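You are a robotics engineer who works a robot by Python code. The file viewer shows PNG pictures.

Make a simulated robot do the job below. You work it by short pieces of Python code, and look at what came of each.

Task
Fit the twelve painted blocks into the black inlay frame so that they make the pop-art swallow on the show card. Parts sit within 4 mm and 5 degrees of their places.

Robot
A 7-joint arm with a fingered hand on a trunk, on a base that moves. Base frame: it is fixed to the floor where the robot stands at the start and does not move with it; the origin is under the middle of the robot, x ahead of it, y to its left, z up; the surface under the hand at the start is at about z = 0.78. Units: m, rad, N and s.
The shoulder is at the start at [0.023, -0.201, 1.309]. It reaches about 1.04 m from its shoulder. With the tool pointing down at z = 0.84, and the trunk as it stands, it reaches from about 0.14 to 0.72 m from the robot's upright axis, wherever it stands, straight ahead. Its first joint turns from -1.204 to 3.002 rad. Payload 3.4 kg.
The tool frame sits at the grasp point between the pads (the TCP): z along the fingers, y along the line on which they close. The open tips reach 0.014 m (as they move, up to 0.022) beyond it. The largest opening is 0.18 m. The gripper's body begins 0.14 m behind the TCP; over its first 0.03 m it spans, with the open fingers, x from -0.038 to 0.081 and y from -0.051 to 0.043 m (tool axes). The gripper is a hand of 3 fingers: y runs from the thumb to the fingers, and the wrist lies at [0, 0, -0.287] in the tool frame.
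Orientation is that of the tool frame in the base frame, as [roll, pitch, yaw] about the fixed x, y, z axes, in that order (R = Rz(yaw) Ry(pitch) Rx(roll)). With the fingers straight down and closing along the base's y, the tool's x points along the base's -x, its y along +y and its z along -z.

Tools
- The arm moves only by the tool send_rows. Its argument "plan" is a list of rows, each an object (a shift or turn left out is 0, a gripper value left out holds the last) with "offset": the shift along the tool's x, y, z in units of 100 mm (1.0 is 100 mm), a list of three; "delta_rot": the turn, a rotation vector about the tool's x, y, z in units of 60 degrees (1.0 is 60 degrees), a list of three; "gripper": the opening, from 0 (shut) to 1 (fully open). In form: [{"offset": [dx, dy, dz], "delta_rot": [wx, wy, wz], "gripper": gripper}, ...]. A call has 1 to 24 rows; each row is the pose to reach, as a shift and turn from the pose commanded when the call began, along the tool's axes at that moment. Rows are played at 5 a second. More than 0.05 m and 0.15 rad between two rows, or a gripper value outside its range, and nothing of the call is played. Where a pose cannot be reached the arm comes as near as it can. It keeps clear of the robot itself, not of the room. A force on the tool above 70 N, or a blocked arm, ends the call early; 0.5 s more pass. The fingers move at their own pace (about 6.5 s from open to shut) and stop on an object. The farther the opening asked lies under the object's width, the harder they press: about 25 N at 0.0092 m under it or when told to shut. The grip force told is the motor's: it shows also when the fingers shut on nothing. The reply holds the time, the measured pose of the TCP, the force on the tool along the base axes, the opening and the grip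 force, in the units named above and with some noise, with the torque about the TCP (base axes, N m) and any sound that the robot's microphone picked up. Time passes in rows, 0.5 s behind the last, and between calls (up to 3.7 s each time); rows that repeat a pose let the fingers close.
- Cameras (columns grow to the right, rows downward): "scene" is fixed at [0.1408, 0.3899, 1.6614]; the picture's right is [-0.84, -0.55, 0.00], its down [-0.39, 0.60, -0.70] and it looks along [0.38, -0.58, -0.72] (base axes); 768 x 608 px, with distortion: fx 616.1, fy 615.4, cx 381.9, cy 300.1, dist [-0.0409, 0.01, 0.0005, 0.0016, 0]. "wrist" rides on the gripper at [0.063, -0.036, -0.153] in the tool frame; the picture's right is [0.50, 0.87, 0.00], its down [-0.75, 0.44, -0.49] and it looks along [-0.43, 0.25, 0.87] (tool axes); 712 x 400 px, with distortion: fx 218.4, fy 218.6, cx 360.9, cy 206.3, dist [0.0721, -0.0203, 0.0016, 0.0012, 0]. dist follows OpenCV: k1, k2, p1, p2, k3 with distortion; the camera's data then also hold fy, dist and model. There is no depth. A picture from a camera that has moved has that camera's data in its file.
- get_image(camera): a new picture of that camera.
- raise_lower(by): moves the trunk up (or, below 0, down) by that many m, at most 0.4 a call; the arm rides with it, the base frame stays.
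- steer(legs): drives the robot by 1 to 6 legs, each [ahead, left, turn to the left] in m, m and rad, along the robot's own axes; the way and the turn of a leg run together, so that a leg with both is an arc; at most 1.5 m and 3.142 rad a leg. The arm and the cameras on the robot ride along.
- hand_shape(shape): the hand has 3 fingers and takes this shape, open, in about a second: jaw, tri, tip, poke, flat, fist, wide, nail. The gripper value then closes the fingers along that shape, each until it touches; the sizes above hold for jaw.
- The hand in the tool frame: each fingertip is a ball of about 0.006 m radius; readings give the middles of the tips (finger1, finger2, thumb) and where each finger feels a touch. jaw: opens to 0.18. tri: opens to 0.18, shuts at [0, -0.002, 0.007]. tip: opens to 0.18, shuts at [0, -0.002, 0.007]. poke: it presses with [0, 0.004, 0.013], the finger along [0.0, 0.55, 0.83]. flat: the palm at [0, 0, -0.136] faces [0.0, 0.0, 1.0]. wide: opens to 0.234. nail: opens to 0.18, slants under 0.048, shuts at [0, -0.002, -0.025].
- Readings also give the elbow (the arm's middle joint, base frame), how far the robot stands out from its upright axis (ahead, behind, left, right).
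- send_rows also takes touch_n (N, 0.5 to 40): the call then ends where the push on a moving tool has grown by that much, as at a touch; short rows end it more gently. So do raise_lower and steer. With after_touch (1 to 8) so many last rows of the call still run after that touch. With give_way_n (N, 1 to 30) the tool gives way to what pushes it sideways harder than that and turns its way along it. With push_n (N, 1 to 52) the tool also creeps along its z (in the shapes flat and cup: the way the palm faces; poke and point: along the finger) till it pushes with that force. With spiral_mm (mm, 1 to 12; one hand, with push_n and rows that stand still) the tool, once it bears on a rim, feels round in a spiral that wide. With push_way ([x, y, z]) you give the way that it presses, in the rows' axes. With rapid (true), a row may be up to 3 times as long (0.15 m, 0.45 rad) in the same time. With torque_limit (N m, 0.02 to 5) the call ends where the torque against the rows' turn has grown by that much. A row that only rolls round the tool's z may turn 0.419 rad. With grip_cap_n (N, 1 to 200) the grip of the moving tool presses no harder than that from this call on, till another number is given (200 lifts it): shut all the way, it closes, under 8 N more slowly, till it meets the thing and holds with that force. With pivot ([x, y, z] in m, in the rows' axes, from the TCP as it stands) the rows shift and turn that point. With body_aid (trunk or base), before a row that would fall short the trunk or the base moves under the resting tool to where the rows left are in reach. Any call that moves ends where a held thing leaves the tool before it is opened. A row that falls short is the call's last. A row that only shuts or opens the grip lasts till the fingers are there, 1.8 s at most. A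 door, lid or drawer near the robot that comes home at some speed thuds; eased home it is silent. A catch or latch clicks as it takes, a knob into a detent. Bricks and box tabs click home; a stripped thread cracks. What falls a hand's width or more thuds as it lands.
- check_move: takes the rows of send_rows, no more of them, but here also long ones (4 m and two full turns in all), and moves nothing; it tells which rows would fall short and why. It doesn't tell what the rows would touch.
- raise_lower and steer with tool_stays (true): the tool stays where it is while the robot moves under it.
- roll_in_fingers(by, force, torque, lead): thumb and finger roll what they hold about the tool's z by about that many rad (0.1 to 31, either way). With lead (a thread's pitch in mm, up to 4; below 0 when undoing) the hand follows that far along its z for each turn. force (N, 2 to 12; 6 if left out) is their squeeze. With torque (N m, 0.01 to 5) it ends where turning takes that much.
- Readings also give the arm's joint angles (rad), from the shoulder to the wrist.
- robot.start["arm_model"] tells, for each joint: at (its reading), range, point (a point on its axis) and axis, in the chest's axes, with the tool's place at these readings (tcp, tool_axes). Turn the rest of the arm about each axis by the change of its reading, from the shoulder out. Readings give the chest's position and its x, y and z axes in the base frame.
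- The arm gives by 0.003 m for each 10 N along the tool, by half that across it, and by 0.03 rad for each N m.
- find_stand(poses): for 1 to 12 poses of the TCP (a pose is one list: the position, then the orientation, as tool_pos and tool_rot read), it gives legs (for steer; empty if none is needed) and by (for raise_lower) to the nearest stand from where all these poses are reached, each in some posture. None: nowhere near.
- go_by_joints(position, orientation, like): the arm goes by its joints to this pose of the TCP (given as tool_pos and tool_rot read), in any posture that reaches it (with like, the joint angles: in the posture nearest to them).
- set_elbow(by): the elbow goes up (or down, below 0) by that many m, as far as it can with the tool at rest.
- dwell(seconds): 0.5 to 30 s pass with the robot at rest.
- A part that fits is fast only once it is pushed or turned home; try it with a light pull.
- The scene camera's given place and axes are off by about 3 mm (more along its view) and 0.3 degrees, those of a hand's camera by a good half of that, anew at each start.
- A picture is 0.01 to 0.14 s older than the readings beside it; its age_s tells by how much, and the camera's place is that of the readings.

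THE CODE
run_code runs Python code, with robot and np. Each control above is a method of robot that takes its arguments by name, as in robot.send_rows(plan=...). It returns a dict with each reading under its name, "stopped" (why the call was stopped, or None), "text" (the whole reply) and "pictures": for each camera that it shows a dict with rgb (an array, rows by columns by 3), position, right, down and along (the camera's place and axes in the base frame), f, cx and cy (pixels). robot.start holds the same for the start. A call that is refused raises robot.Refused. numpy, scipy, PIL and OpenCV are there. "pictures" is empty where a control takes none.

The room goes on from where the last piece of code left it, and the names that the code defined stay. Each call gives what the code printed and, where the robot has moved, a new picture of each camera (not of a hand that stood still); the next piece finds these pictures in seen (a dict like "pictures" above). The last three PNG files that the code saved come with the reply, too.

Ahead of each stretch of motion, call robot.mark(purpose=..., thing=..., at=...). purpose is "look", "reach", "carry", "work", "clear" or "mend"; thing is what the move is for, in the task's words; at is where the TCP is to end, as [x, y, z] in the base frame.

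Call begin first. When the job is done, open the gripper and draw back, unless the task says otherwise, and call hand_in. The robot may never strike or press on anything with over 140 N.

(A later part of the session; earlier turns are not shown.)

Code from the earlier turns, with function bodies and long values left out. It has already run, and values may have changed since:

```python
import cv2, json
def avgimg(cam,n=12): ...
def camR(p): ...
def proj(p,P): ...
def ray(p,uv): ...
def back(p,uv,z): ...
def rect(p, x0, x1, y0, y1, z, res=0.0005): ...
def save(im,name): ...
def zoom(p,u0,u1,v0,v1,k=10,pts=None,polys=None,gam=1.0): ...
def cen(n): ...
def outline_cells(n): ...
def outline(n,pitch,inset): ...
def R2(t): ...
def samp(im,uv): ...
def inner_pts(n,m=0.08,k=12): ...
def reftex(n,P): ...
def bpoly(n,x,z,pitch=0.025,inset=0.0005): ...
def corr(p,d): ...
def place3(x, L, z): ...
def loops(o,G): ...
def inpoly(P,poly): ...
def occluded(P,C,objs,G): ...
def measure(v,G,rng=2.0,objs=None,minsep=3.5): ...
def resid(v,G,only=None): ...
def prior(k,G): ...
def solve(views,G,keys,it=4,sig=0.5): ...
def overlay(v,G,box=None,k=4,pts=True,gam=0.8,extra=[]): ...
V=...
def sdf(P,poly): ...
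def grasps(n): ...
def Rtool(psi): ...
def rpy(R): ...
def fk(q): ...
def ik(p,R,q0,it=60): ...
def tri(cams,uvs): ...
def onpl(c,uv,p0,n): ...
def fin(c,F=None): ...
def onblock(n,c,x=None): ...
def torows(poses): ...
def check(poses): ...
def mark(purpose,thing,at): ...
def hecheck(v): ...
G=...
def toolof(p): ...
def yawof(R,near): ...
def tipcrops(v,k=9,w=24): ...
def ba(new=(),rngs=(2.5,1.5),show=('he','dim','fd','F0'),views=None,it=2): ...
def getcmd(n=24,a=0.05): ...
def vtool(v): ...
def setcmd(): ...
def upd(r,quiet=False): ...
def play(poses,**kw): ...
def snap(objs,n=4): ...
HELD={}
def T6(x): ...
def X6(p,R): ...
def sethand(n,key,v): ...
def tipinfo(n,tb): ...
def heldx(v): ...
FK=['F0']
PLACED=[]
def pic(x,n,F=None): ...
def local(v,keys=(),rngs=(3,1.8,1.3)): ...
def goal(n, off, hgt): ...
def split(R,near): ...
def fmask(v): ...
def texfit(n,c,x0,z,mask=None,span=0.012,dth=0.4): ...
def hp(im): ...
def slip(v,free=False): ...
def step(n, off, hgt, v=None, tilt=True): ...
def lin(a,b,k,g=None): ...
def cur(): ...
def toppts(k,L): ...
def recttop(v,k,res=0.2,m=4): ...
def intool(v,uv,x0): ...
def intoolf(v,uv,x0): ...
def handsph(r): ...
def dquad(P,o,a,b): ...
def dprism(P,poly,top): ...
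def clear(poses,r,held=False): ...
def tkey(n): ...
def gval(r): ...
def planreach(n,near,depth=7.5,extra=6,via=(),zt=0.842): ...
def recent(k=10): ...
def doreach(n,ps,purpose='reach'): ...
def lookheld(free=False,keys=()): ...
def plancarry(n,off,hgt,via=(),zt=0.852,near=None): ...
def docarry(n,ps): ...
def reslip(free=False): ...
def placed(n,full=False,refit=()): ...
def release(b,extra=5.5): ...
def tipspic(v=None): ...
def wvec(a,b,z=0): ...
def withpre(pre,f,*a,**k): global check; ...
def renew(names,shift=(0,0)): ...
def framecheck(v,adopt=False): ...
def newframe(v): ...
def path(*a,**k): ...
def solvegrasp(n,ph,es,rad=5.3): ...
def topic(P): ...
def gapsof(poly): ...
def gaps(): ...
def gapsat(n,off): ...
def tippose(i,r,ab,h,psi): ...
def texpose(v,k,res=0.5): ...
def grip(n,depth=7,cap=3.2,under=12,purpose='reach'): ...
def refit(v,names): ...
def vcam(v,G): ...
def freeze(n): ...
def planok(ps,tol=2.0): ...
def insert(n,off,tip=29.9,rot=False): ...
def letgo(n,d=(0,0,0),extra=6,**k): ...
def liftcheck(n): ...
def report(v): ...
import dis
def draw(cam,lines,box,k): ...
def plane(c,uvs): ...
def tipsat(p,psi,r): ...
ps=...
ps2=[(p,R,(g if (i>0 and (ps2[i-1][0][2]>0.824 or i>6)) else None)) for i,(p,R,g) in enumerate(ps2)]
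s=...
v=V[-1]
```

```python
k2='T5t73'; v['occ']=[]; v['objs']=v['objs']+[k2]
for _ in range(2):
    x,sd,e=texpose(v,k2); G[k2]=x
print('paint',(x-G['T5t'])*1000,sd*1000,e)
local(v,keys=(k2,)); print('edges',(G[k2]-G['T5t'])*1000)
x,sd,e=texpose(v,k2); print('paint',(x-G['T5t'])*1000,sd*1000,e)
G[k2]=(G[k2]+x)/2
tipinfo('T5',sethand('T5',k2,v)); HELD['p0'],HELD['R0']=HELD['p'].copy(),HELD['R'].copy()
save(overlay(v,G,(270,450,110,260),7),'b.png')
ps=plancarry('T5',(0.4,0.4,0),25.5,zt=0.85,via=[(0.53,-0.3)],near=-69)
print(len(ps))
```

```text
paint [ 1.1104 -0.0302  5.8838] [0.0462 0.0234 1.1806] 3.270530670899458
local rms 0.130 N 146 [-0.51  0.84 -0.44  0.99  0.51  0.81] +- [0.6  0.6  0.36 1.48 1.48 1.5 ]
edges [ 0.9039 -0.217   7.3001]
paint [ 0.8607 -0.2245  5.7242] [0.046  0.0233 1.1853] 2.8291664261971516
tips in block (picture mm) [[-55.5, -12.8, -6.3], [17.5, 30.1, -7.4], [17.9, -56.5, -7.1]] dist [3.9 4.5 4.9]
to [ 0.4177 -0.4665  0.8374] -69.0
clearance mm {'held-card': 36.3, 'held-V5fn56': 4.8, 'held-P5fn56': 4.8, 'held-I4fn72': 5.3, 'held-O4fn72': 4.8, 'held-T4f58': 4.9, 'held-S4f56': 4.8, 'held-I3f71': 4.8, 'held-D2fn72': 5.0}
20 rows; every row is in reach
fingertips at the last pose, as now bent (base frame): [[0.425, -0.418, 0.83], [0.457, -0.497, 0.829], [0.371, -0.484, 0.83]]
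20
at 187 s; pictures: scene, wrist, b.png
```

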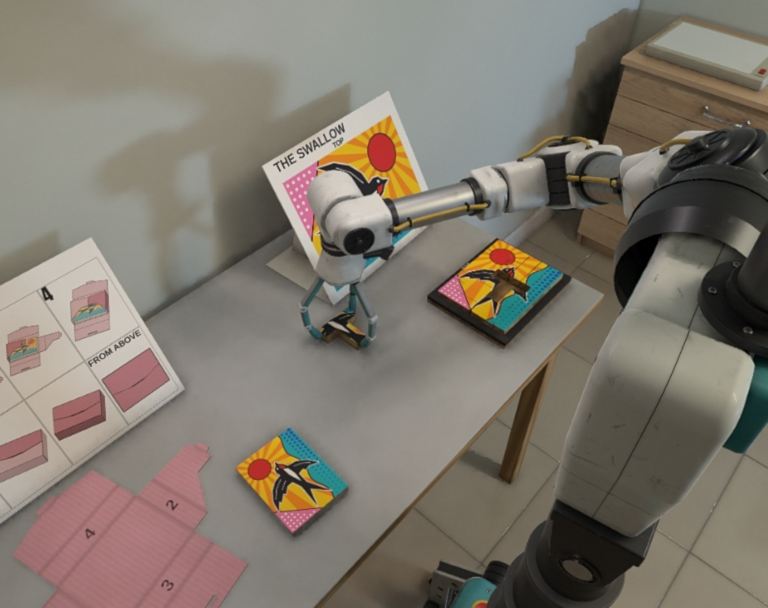

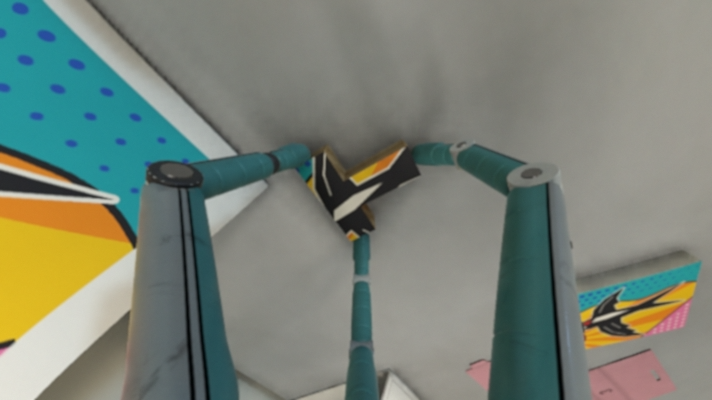

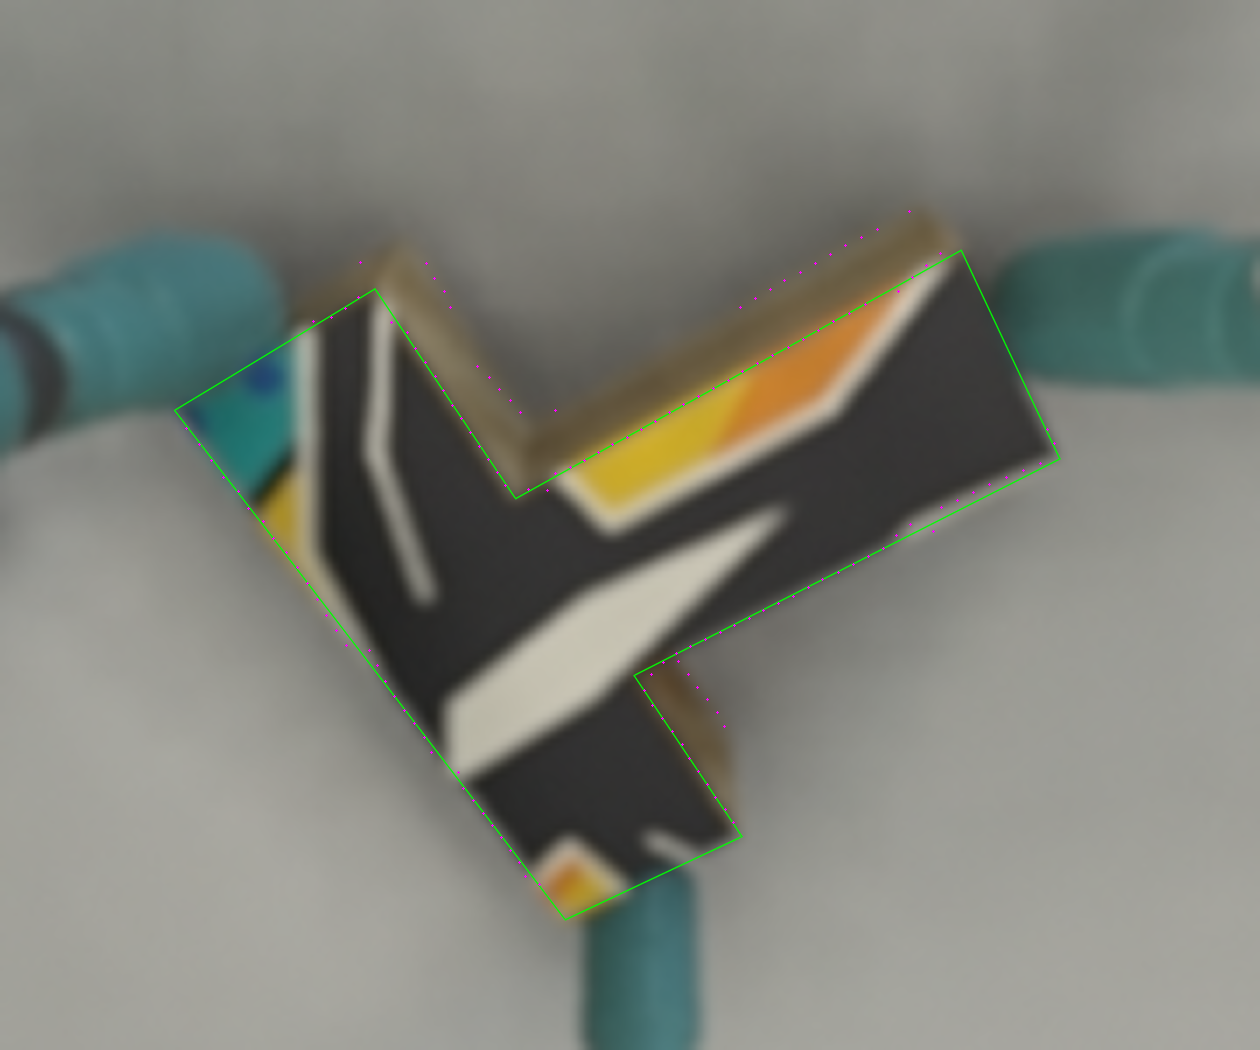

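```python
v=docarry('T5',ps)
gaps(); report(v); framecheck(v)
```

```text
t: 191.2 | tool_pos: [0.4168, -0.4664, 0.8381] | tool_rot: [-3.139, -0.006, 1.942] | wrist_force: [0.5, -1.0, -0.7] | torque: [0.01, 0.02, 0.0] | opening: 0.0865 | grasp_force: 2.8 | fingertips: [[0.041, 0.0251, 0.0067], [-0.043, 0.0243, 0.0083], [-0.0001, -0.0503, 0.0075]] | touch: [[0.0377, 0.023, 0.0073], [-0.0399, 0.0212, 0.0073], [-0.0016, -0.0455, 0.0067]] | joint angles: [0.349, 1.702, -1.018, 2.257, 1.203, -0.981, 0.34] | meas-cmd [-0.9  0.1  0.7] [3. 4. 5.] | stopped: None
cam-tool minus reading mm [-0.94  0.21 -0.19] rot mrad [-1.2 -0.5 -1.3]
local rms 0.151 N 557 [ 0.72 -0.89 -0.9   0.92 -0.78  1.8 ] +- [0.04 0.08 0.06 0.85 0.76 0.4 ]
slip mm/mrad [ 0.11  0.27 -0.18 -5.32 14.27 -7.85] res 3.3 free [ 0.12  0.28 -0.2  -5.38 15.15 -7.57]
held off place (a,b mm, deg) [ 1.21 -0.34 -0.15] bottom over floor 26.1 tilt [18.1  5.9] vis-cmd [-1.13 -0.53 -0.4 ]
gaps now {'+aI3': 0.7, '+aS4': 0.8, '+aT4': 0.82, '+bP5': 1.85, '+bT4': 2.8, '+bV5': 1.98, '-aD2': 2.18, '-aO4': 1.5, '-aV5': 2.17, '-bD2': 0.8, '-bS4': 0.27}
  L4fn38 [-0.66  0.79 -0.04] 21 (array([-0.73,  0.78,  0.03]), 5.4)
  U5fm20 [ 0.71  0.51 -0.04] 38 (array([ 0.84,  0.63, -0.07]), 3.9)
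  V5fn56 [-0.32  0.67 -0.29] 24 (array([ 0.1 ,  0.46, -0.38]), 5.5)
  L3f27 [ 0.78 -0.9   0.06] 16 (array([ 0.78, -0.85,  0.26]), 4.4)
  P5fn56 [-0.56  0.69  0.02] 9 (array([-0.21,  0.59, -0.23]), 3.3)
  I4fn72 [-0.07 -1.02  0.06] 85 (array([-0.14, -1.04,  0.04]), 2.2)
  O4fn72 [-0.37 -1.51 -1.11] 29 (array([-0.64, -1.6 , -1.03]), 3.5)
  T4f58 [ 1.01  1.41 -0.13] 2 (array([1.26, 1.56, 0.02]), 5.0)
  S4f56 [ 0.76 -0.71 -1.  ] 24 (array([ 0.85, -0.78, -0.93]), 3.5)
  I3f71 [ 0.8   0.   -0.22] 11 (array([ 0.95, -0.3 , -0.23]), 1.5)
  D2fn72 [-0.96 -1.11 -1.64] 17 (array([-1.06, -1.06, -1.96]), 3.6)
frame moved [-0.42  0.75 -0.28] +- [0.59 0.6  1.58] 0.0837031971314917 {'L4fn38': [-0.86, 0.69, 0.21], 'U5fm20': [0.77, 0.42, -0.18], 'V5fn56': [0.19, 0.67, -0.64], 'L3f27': [0.9, -0.35, 0.56], 'P5fn56': [0.11, 0.72, -0.4], 'I4fn72': [-0.14, -0.71, -0.05], 'O4fn72': [-0.44, -1.63, -0.9], 'T4f58': [1.67, 1.64, -0.02], 'S4f56': [1.45, -0.58, -1.11], 'I3f71': [0.83, -0.65, -0.39], 'D2fn72': [-1.12, -1.05, -1.76]}
 held then [ 1.18 -0.17 -0.22]
at 191 s; pictures: scene, wrist, b.png
```

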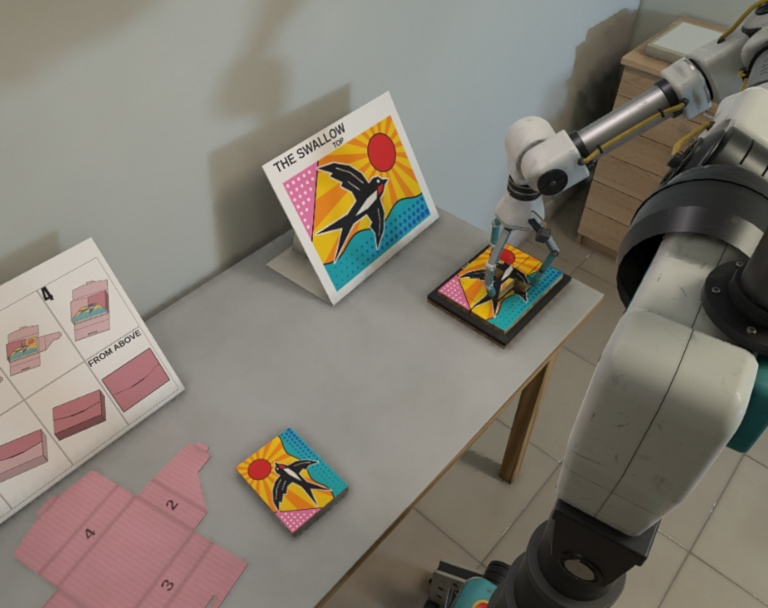

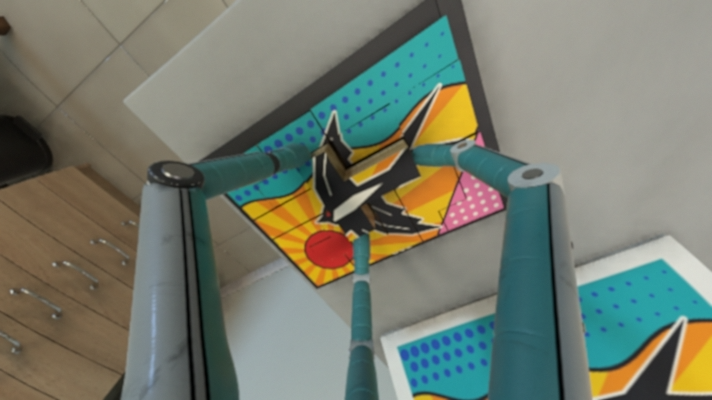

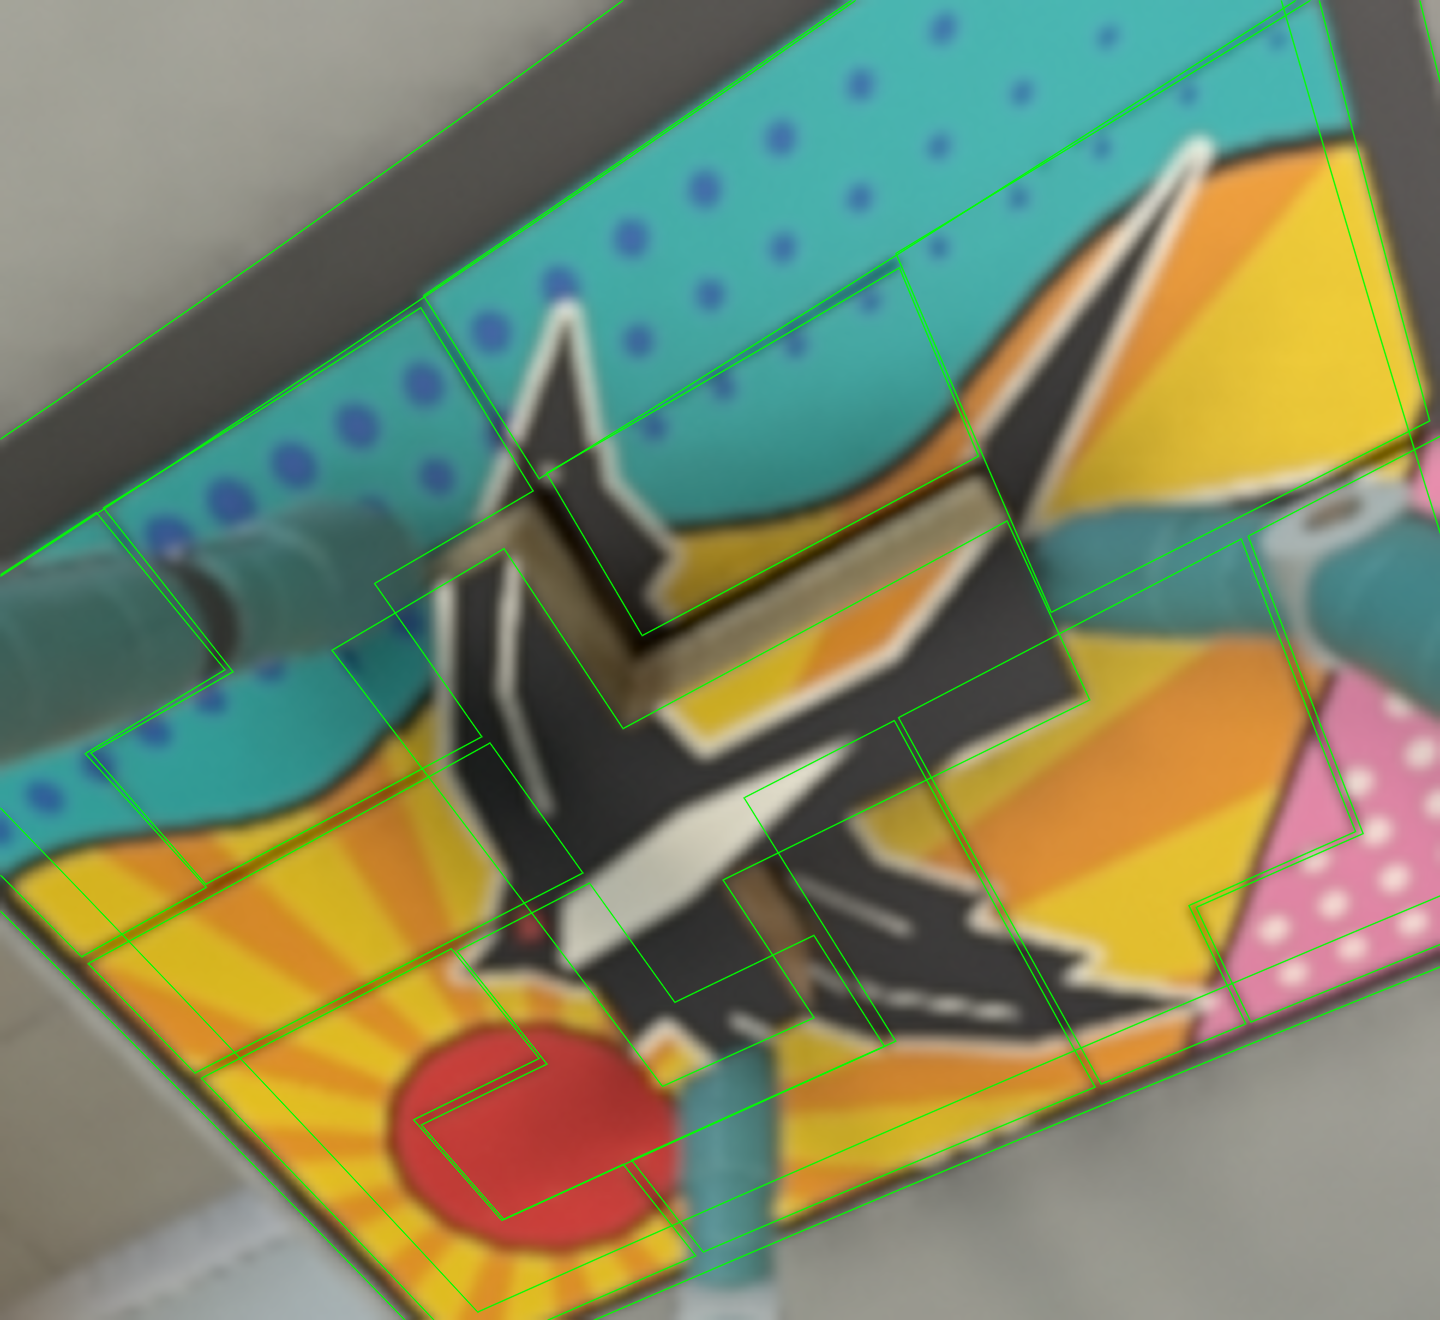

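```python
ok=insert('T5',(0.8,0.4,-0.15),tip=29.5,rot=False)
print(ok)
```

```text
t: 192.4 | tool_pos: [0.4193, -0.4658, 0.8261] | tool_rot: [-3.139, -0.006, 1.942] | wrist_force: [-0.5, 0.4, 0.2] | torque: [-0.02, 0.02, -0.04] | opening: 0.0865 | grasp_force: 3.2 | fingertips: [[0.041, 0.0251, 0.0067], [-0.043, 0.0243, 0.0083], [-0.0001, -0.0503, 0.0075]] | touch: [[0.0379, 0.0229, 0.0073], [-0.0398, 0.0207, 0.0074], [-0.0022, -0.0457, 0.0068]] | joint angles: [0.339, 1.677, -1.025, 2.236, 1.182, -0.976, 0.346] | meas-cmd [ 0.8  0.5 -0.6] [3. 4. 5.] | stopped: None
cam-tool minus reading mm [-1.19 -1.38 -0.88] rot mrad [-2.3  0.2  0.1]
local rms 0.172 N 572 [-0.03  0.44  0.44  1.87 -0.27  0.43] +- [0.03 0.07 0.06 0.82 0.74 0.38]
slip mm/mrad [ 0.1   0.27 -0.17 -5.98 14.37 -7.87] res 3.3 free [ 0.11  0.27 -0.18 -6.09 15.22 -7.6 ]
held off place (a,b mm, deg) [ 0.63  1.09 -0.15] bottom over floor 14.8 tilt [18.1  7.8] vis-cmd [-0.43 -0.47 -1.09]
gaps now {'+aI3': 1.28, '+aS4': 1.4, '+aT4': 1.41, '+bP5': 0.46, '+bT4': 1.41, '+bV5': 0.59, '-aD2': 1.6, '-aO4': 0.92, '-aV5': 1.58, '-bD2': 2.17, '-bS4': 1.65}
[[-54.8 -11.   30.8]
 [ 18.3  30.4  28.8]
 [ 18.6 -55.6  30. ]]
True
at 192 s; pictures: scene, wrist, b.png
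```

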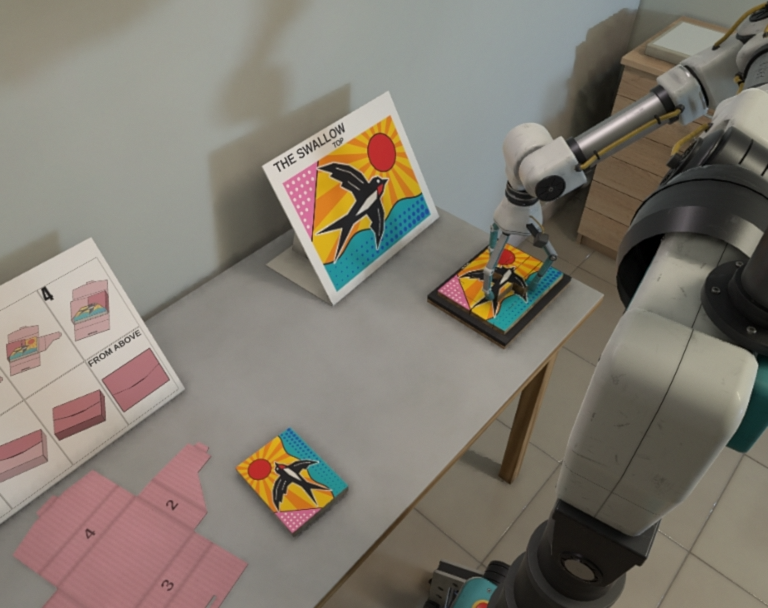

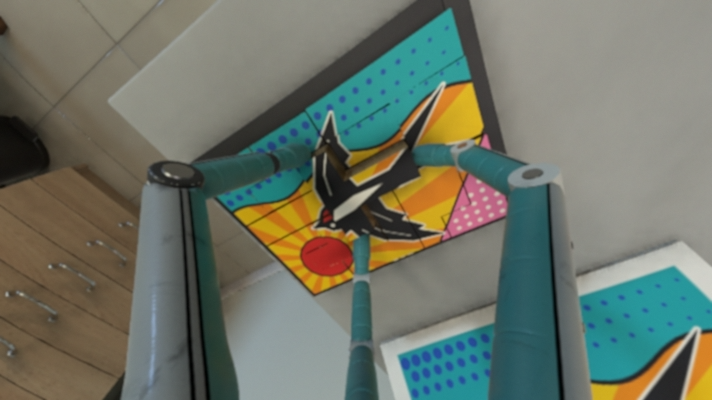

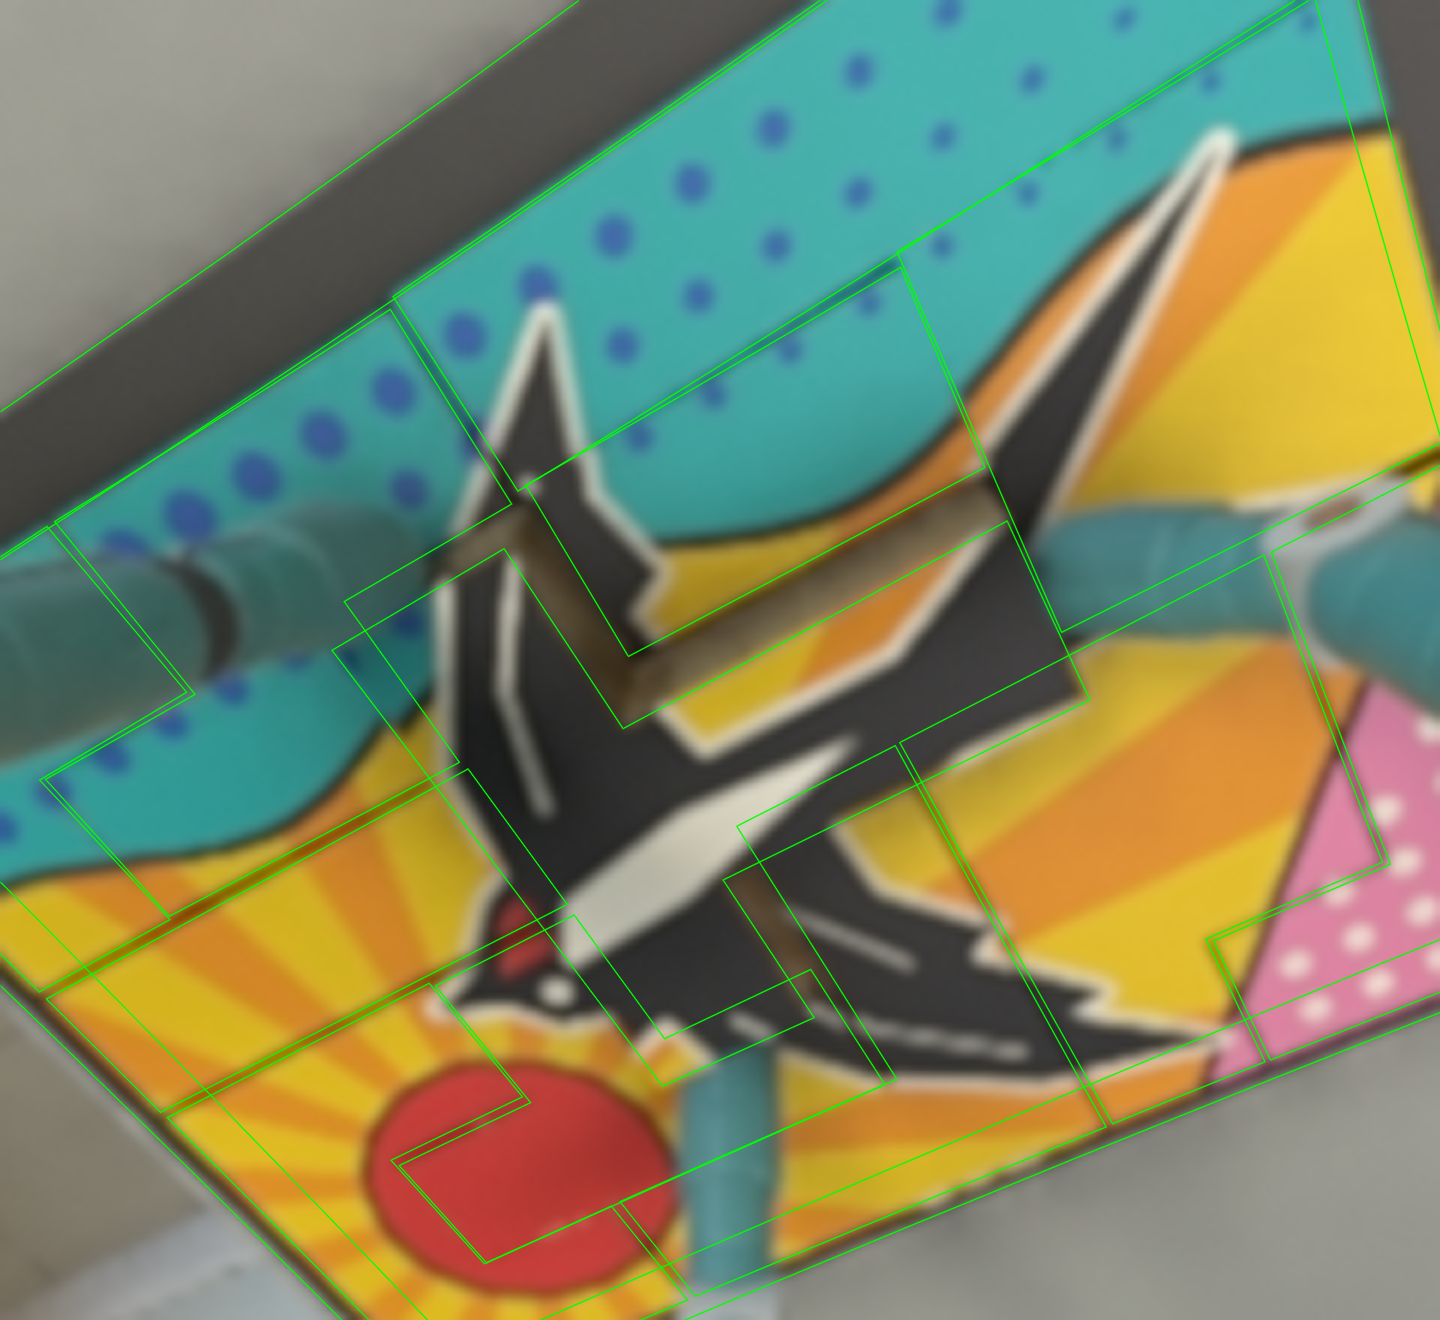

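```python
v=letgo('T5',(0,0,0))
```

```text
t: 193.6 | tool_pos: [0.4195, -0.4657, 0.8264] | tool_rot: [-3.139, -0.006, 1.942] | wrist_force: [0.6, 1.1, 0.0] | mean force: [0.09, 0.04, -0.14] | torque: [0.0, -0.01, 0.02] | opening: 0.0971 | grasp_force: 0.0 | fingertips: [[0.0478, 0.0284, 0.0065], [-0.0478, 0.0285, 0.0074], [0.0003, -0.0547, 0.0066]] | joint angles: [0.339, 1.677, -1.025, 2.238, 1.18, -0.976, 0.346] | meas-cmd [ 1.   0.6 -0.3] [3. 4. 5.] | stopped: None
cam-tool minus reading mm [-1.22 -1.43 -0.8 ] rot mrad [-2.8 -0.7  0.7]
local rms 0.178 N 543 [-0.05  0.49  0.37  1.68 -1.05  0.4 ] +- [0.03 0.07 0.06 0.83 0.75 0.39]
L4fn38 kept  [-0.66  0.79 -0.04] 21 | paint (array([-0.78,  0.75, -0.15]), array([0.16, 0.18, 0.48]), 2.8)
U5fm20 kept  [ 0.71  0.51 -0.04] 41 | paint (array([ 0.81,  0.62, -0.03]), array([0.13, 0.14, 0.32]), 3.7)
V5fn56 kept  [-0.32  0.67 -0.29] 20 | paint (array([-0.18,  0.65,  0.05]), array([0.19, 0.15, 0.29]), 4.1)
L3f27 kept  [ 0.78 -0.9   0.06] 14 | paint (array([ 0.76, -0.8 , -0.06]), array([0.2 , 0.31, 0.74]), 3.3)
P5fn56 kept  [-0.56  0.69  0.02] 10 | paint (array([-0.27,  0.53, -0.26]), array([0.1 , 0.12, 0.33]), 2.5)
I4fn72 kept  [-0.07 -1.02  0.06] 90 | paint (array([-0.14, -1.06,  0.09]), array([0.13, 0.1 , 0.21]), 2.2)
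O4fn72 kept  [-0.37 -1.51 -1.11] 30 | paint (array([-0.77, -1.59, -0.59]), array([0.05, 0.11, 0.22]), 5.1)
T4f58 kept  [ 1.01  1.41 -0.13] 0 | paint (array([ 1.3 ,  1.33, -0.11]), array([0.07, 0.08, 0.18]), 6.1)
S4f56 kept  [ 0.76 -0.71 -1.  ] 22 | paint (array([ 0.83, -0.76, -0.85]), array([0.06, 0.15, 0.21]), 3.8)
I3f71 kept  [ 0.8   0.   -0.22] 10 | paint (array([ 0.93, -0.2 , -0.15]), array([0.42, 0.33, 0.85]), 1.6)
D2fn72 kept  [-0.96 -1.11 -1.64] 1 | paint (array([-1.04, -1.09, -1.79]), array([0.08, 0.08, 0.31]), 2.5)
T5f76 edges [-1.06  0.11  0.36] 1 | paint (array([-1.11,  0.9 , -0.42]), array([0.02, 0.05, 0.06]), 5.5)
rms 0.133 N 48753
   he [ 0.19  0.74  1.08  1.03  1.04 -1.06] +- [0.08 0.09 0.09 0.2  0.22 0.27]
   dim [780.4   22.01  26.01   0.39] +- [0.03 0.02 0.01 0.01]
   fd [104.6   78.6   13.8   18.73   7.88] +- [0.03 0.02 0.02 0.04 0.03]
   F20 [  429.05  -475.22 -1724.88] +- [0.03 0.03 0.25]
   v76 [ 0.09  0.51  0.37  1.31  0.04 -0.76] +- [0.09 0.11 0.09 0.84 0.78 0.44]
{'L4fn38': [-0.66, 0.79, -0.06], 'U5fm20': [0.71, 0.51, -0.04], 'V5fn56': [-0.31, 0.68, -0.3], 'L3f27': [0.78, -0.9, 0.06], 'P5fn56': [-0.56, 0.7, -0.02], 'I4fn72': [-0.13, -0.77, -0.02], 'O4fn72': [-0.48, -1.52, -0.85], 'T4f58': [1.01, 1.41, -0.13], 'S4f56': [0.76, -0.68, -1.02], 'I3f71': [0.79, -0.01, -0.25], 'D2fn72': [-0.95, -1.15, -1.6], 'T5f76': [-1.11, 0.91, -0.42]}
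seat check 6dof [ 0.1   0.01 -3.74  0.01 -9.49  3.18] +- [0.09 0.11 2.42 0.28 8.64 9.69]
at 194 s; pictures: scene, wrist, b.png
```

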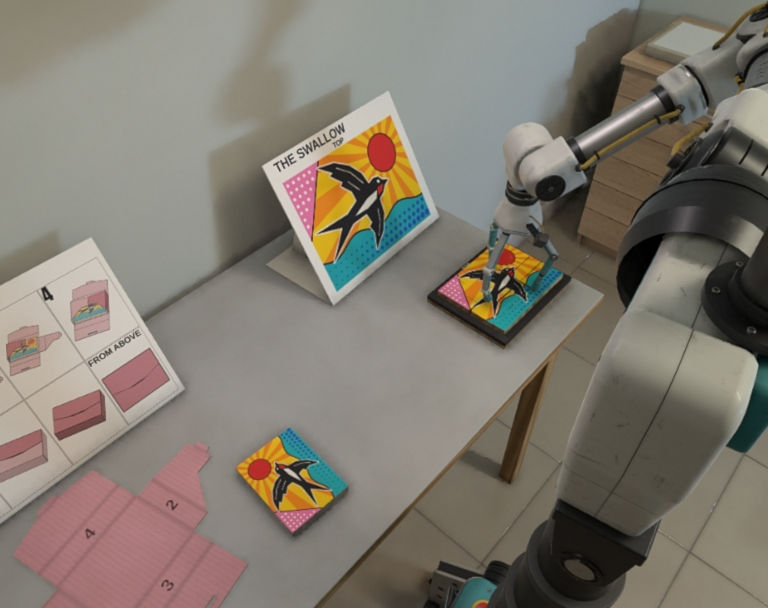

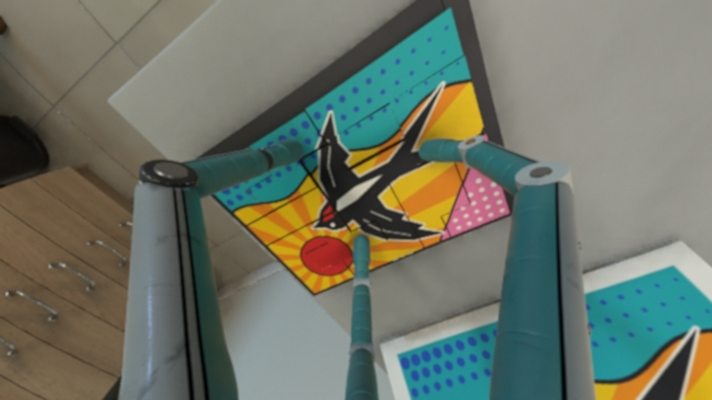

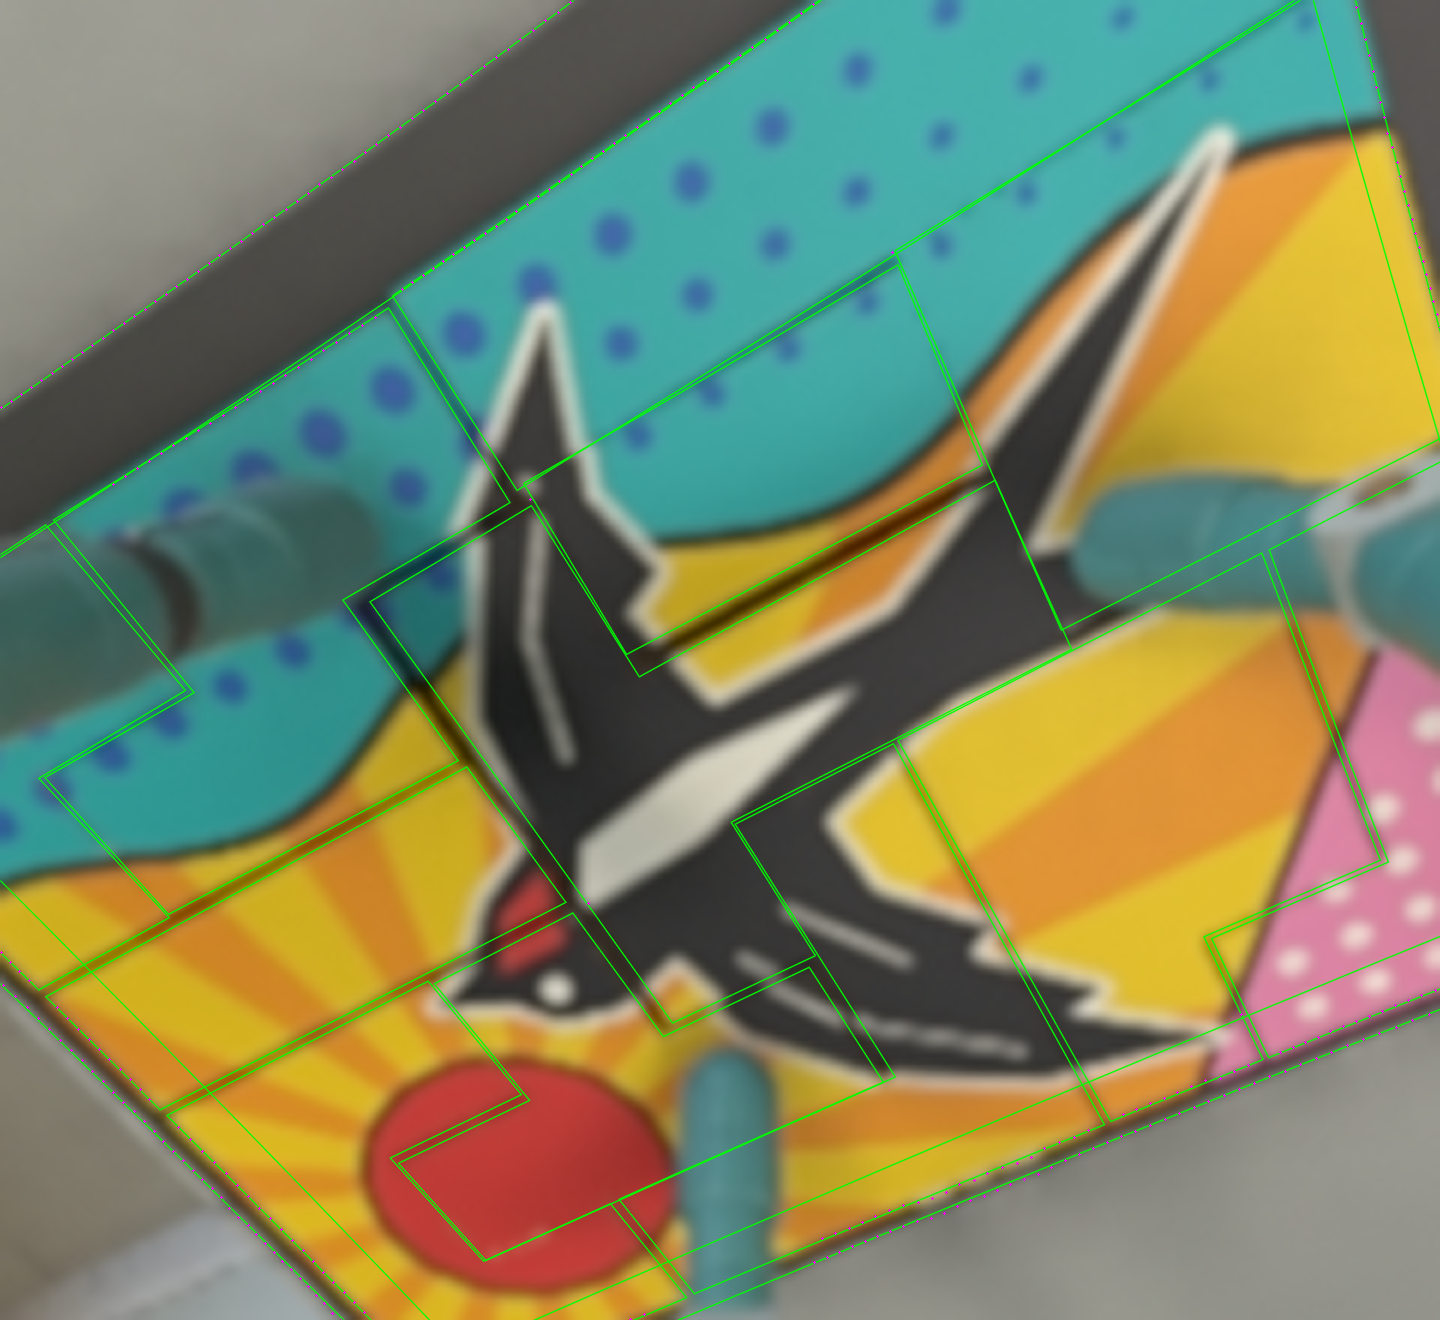

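```python
p0,R0=cur()
pe=np.array([0.41,-0.48,1.0])
ps=path0([p0+[0,0,0.04],pe],yawof(R0,np.radians(-69)),g=1.0,vmax=0.02,acc=0.004)
ps=[(p,R,(g if i>=2 else None)) for i,(p,R,g) in enumerate(ps)]
print(len(ps)); c=clear(ps[3:],0.096); check(ps)
if c>0.002 and planok(ps):
    mark('clear','the finished inlay',pe); r=play(ps)
```

```text
14
clearance mm {}
14 rows; every row is in reach
fingertips at the last pose, as now bent (base frame): [[0.419, -0.425, 0.992], [0.454, -0.515, 0.992], [0.359, -0.5, 0.992]]
t: 196.8 | tool_pos: [0.4084, -0.48, 0.9999] | tool_rot: [-3.141, -0.006, 1.942] | wrist_force: [-0.8, -0.2, 0.5] | torque: [-0.04, -0.02, -0.02] | opening: 0.1793 | grasp_force: 0.1 | fingertips: [[0.0829, 0.0478, 0.0065], [-0.0834, 0.0479, 0.0065], [0.0002, -0.096, 0.0073]] | joint angles: [0.546, 1.983, -0.824, 2.381, 1.646, -1.152, 0.161] | meas-cmd [-1.6  0.  -0.1] [5. 3. 5.] | stopped: None
at 197 s; pictures: scene, wrist
```

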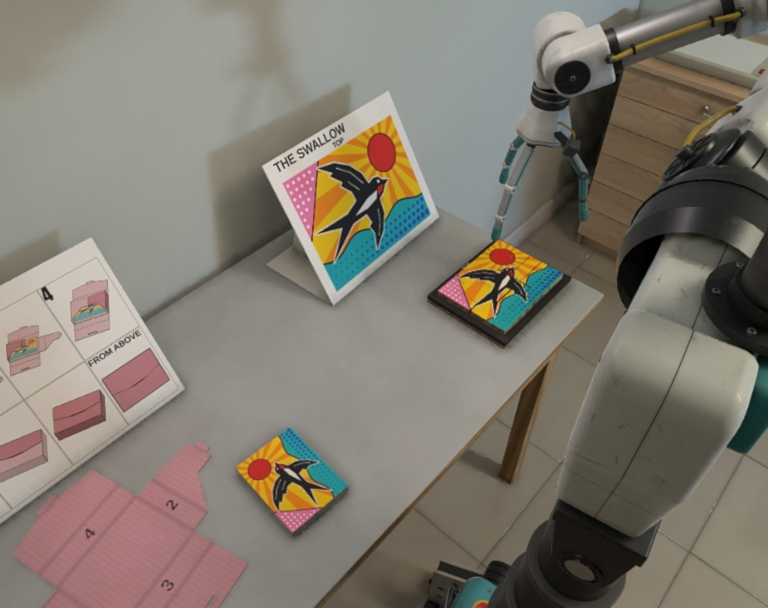

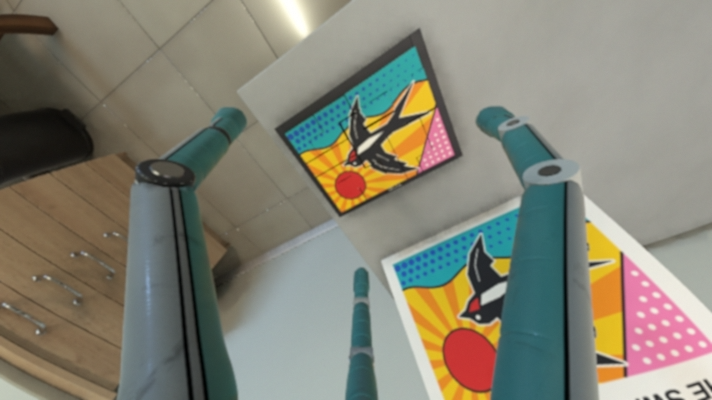

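```python
v=snap(FK+PLACED,n=8); local(v)
sc=avgimg('scene',12); c0=dict(vcam(V[0],G)); c0['rgb']=sc['rgb']
cw=dict(vcam(v,G)); cw['rgb']=v['p']['rgb']
F=G[FK[0]]; zt_=G['dim'][0]+G['fd'][4]+G['dim'][1]
aa,bb=np.meshgrid(np.arange(-125,125,0.4),np.arange(100,-100,-0.4))
XY=np.stack([aa.ravel(),bb.ravel()],1)/1000@R2(F[2]).T+F[:2]
P=np.c_[XY,np.full(len(XY),zt_)]
ims=[]
for c in (c0,cw):
    uv=proj(c,P).reshape(aa.shape+(2,)).astype(np.float32)
    ims.append(cv2.remap(np.clip(c['rgb'],0,255).astype(np.uint8),uv[...,0],uv[...,1],cv2.INTER_CUBIC))
save(np.hstack(ims),'a.png')
s0=robot.start['pictures']['scene']['rgb']
save(np.hstack([s0,np.clip(sc['rgb'],0,255).astype(np.uint8)]),'b.png')
save(cv2.resize(np.clip(sc['rgb'][80:360,250:600],0,255).astype(np.uint8),None,fx=4,fy=4,interpolation=cv2.INTER_CUBIC),'c.png')
for k in PLACED:
    o_=pic(G[k],k[:2]); print(k[:2],np.round(o_,1),'dist %.1f'%np.hypot(*o_[:2]))
```

```text
cam-tool minus reading mm [ 0.83 -0.38 -0.35] rot mrad [-5.1  1.5 -1.4]
local rms 0.092 N 418 [ 0.34  0.3  -0.15  1.55 -1.63  0.98] +- [0.24 0.28 0.15 1.19 1.15 0.58]
L4 [-0.7  0.8 -0.1] dist 1.0
U5 [ 0.7  0.5 -0. ] dist 0.9
V5 [-0.3  0.7 -0.3] dist 0.7
L3 [ 0.8 -0.9  0.1] dist 1.2
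P5 [-0.6  0.7 -0. ] dist 0.9
I4 [-0.1 -0.8 -0. ] dist 0.8
O4 [-0.5 -1.5 -0.8] dist 1.6
T4 [ 1.   1.4 -0.1] dist 1.7
S4 [ 0.8 -0.7 -1. ] dist 1.0
I3 [ 0.8 -0.  -0.2] dist 0.8
D2 [-1.  -1.2 -1.6] dist 1.5
T5 [-1.1  0.9 -0.4] dist 1.4
at 197 s; pictures: a.png, b.png, c.png
```

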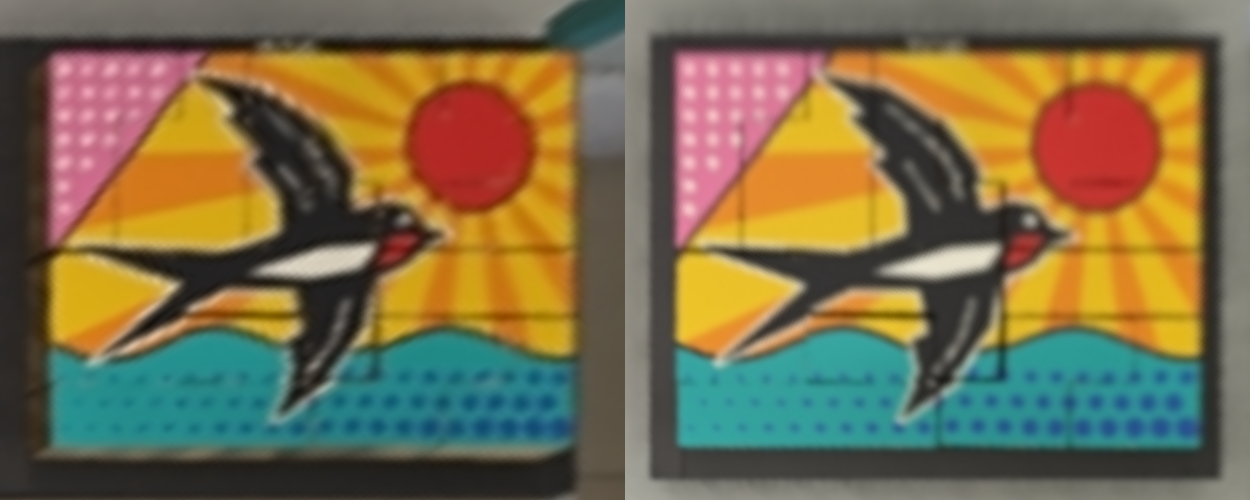

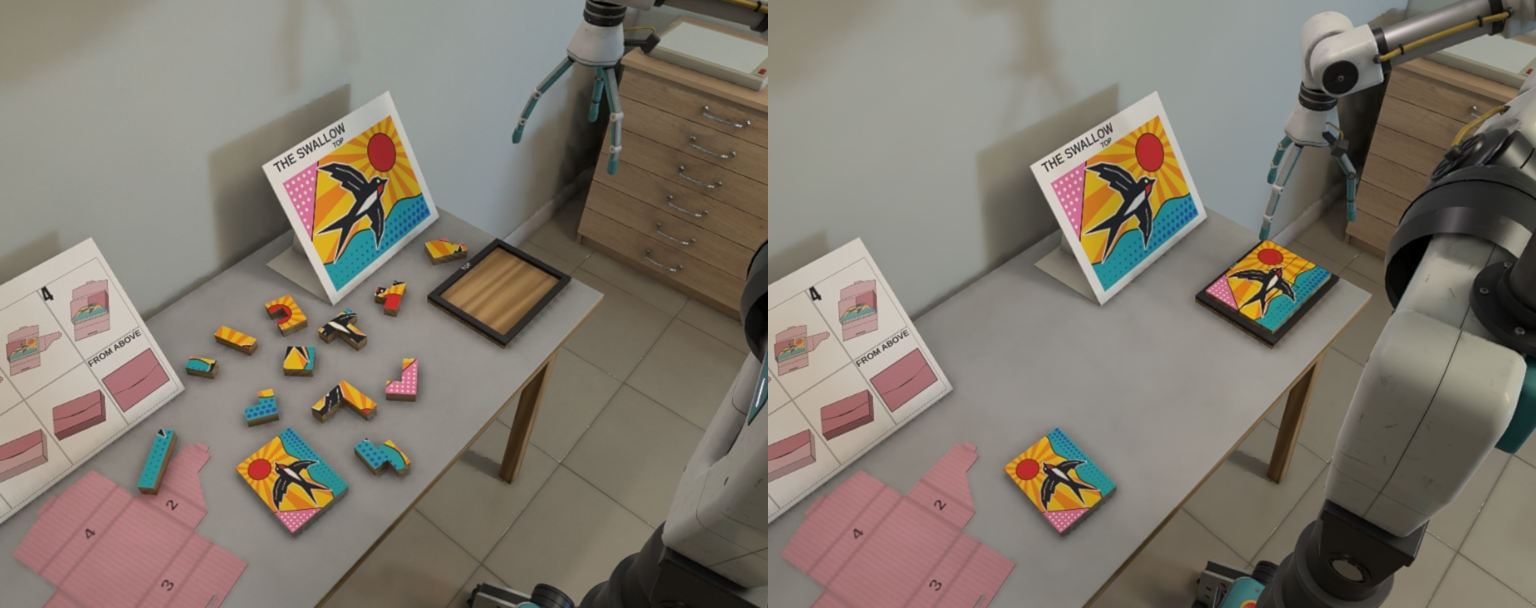

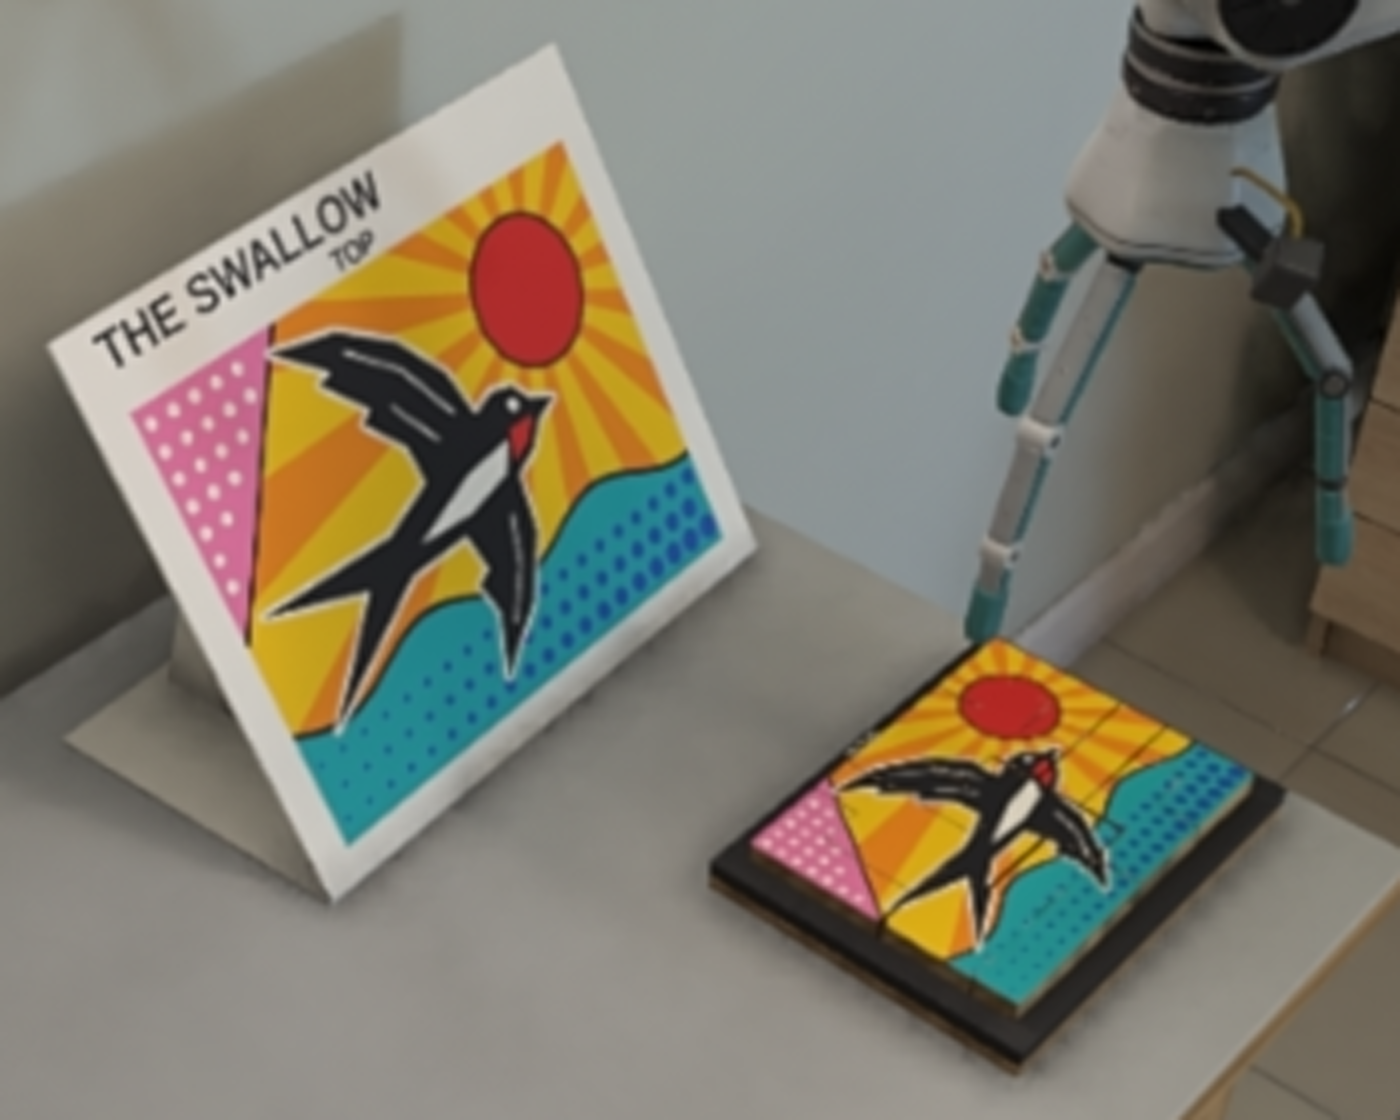

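Request:
hand_in()

```text
Handed in.
```

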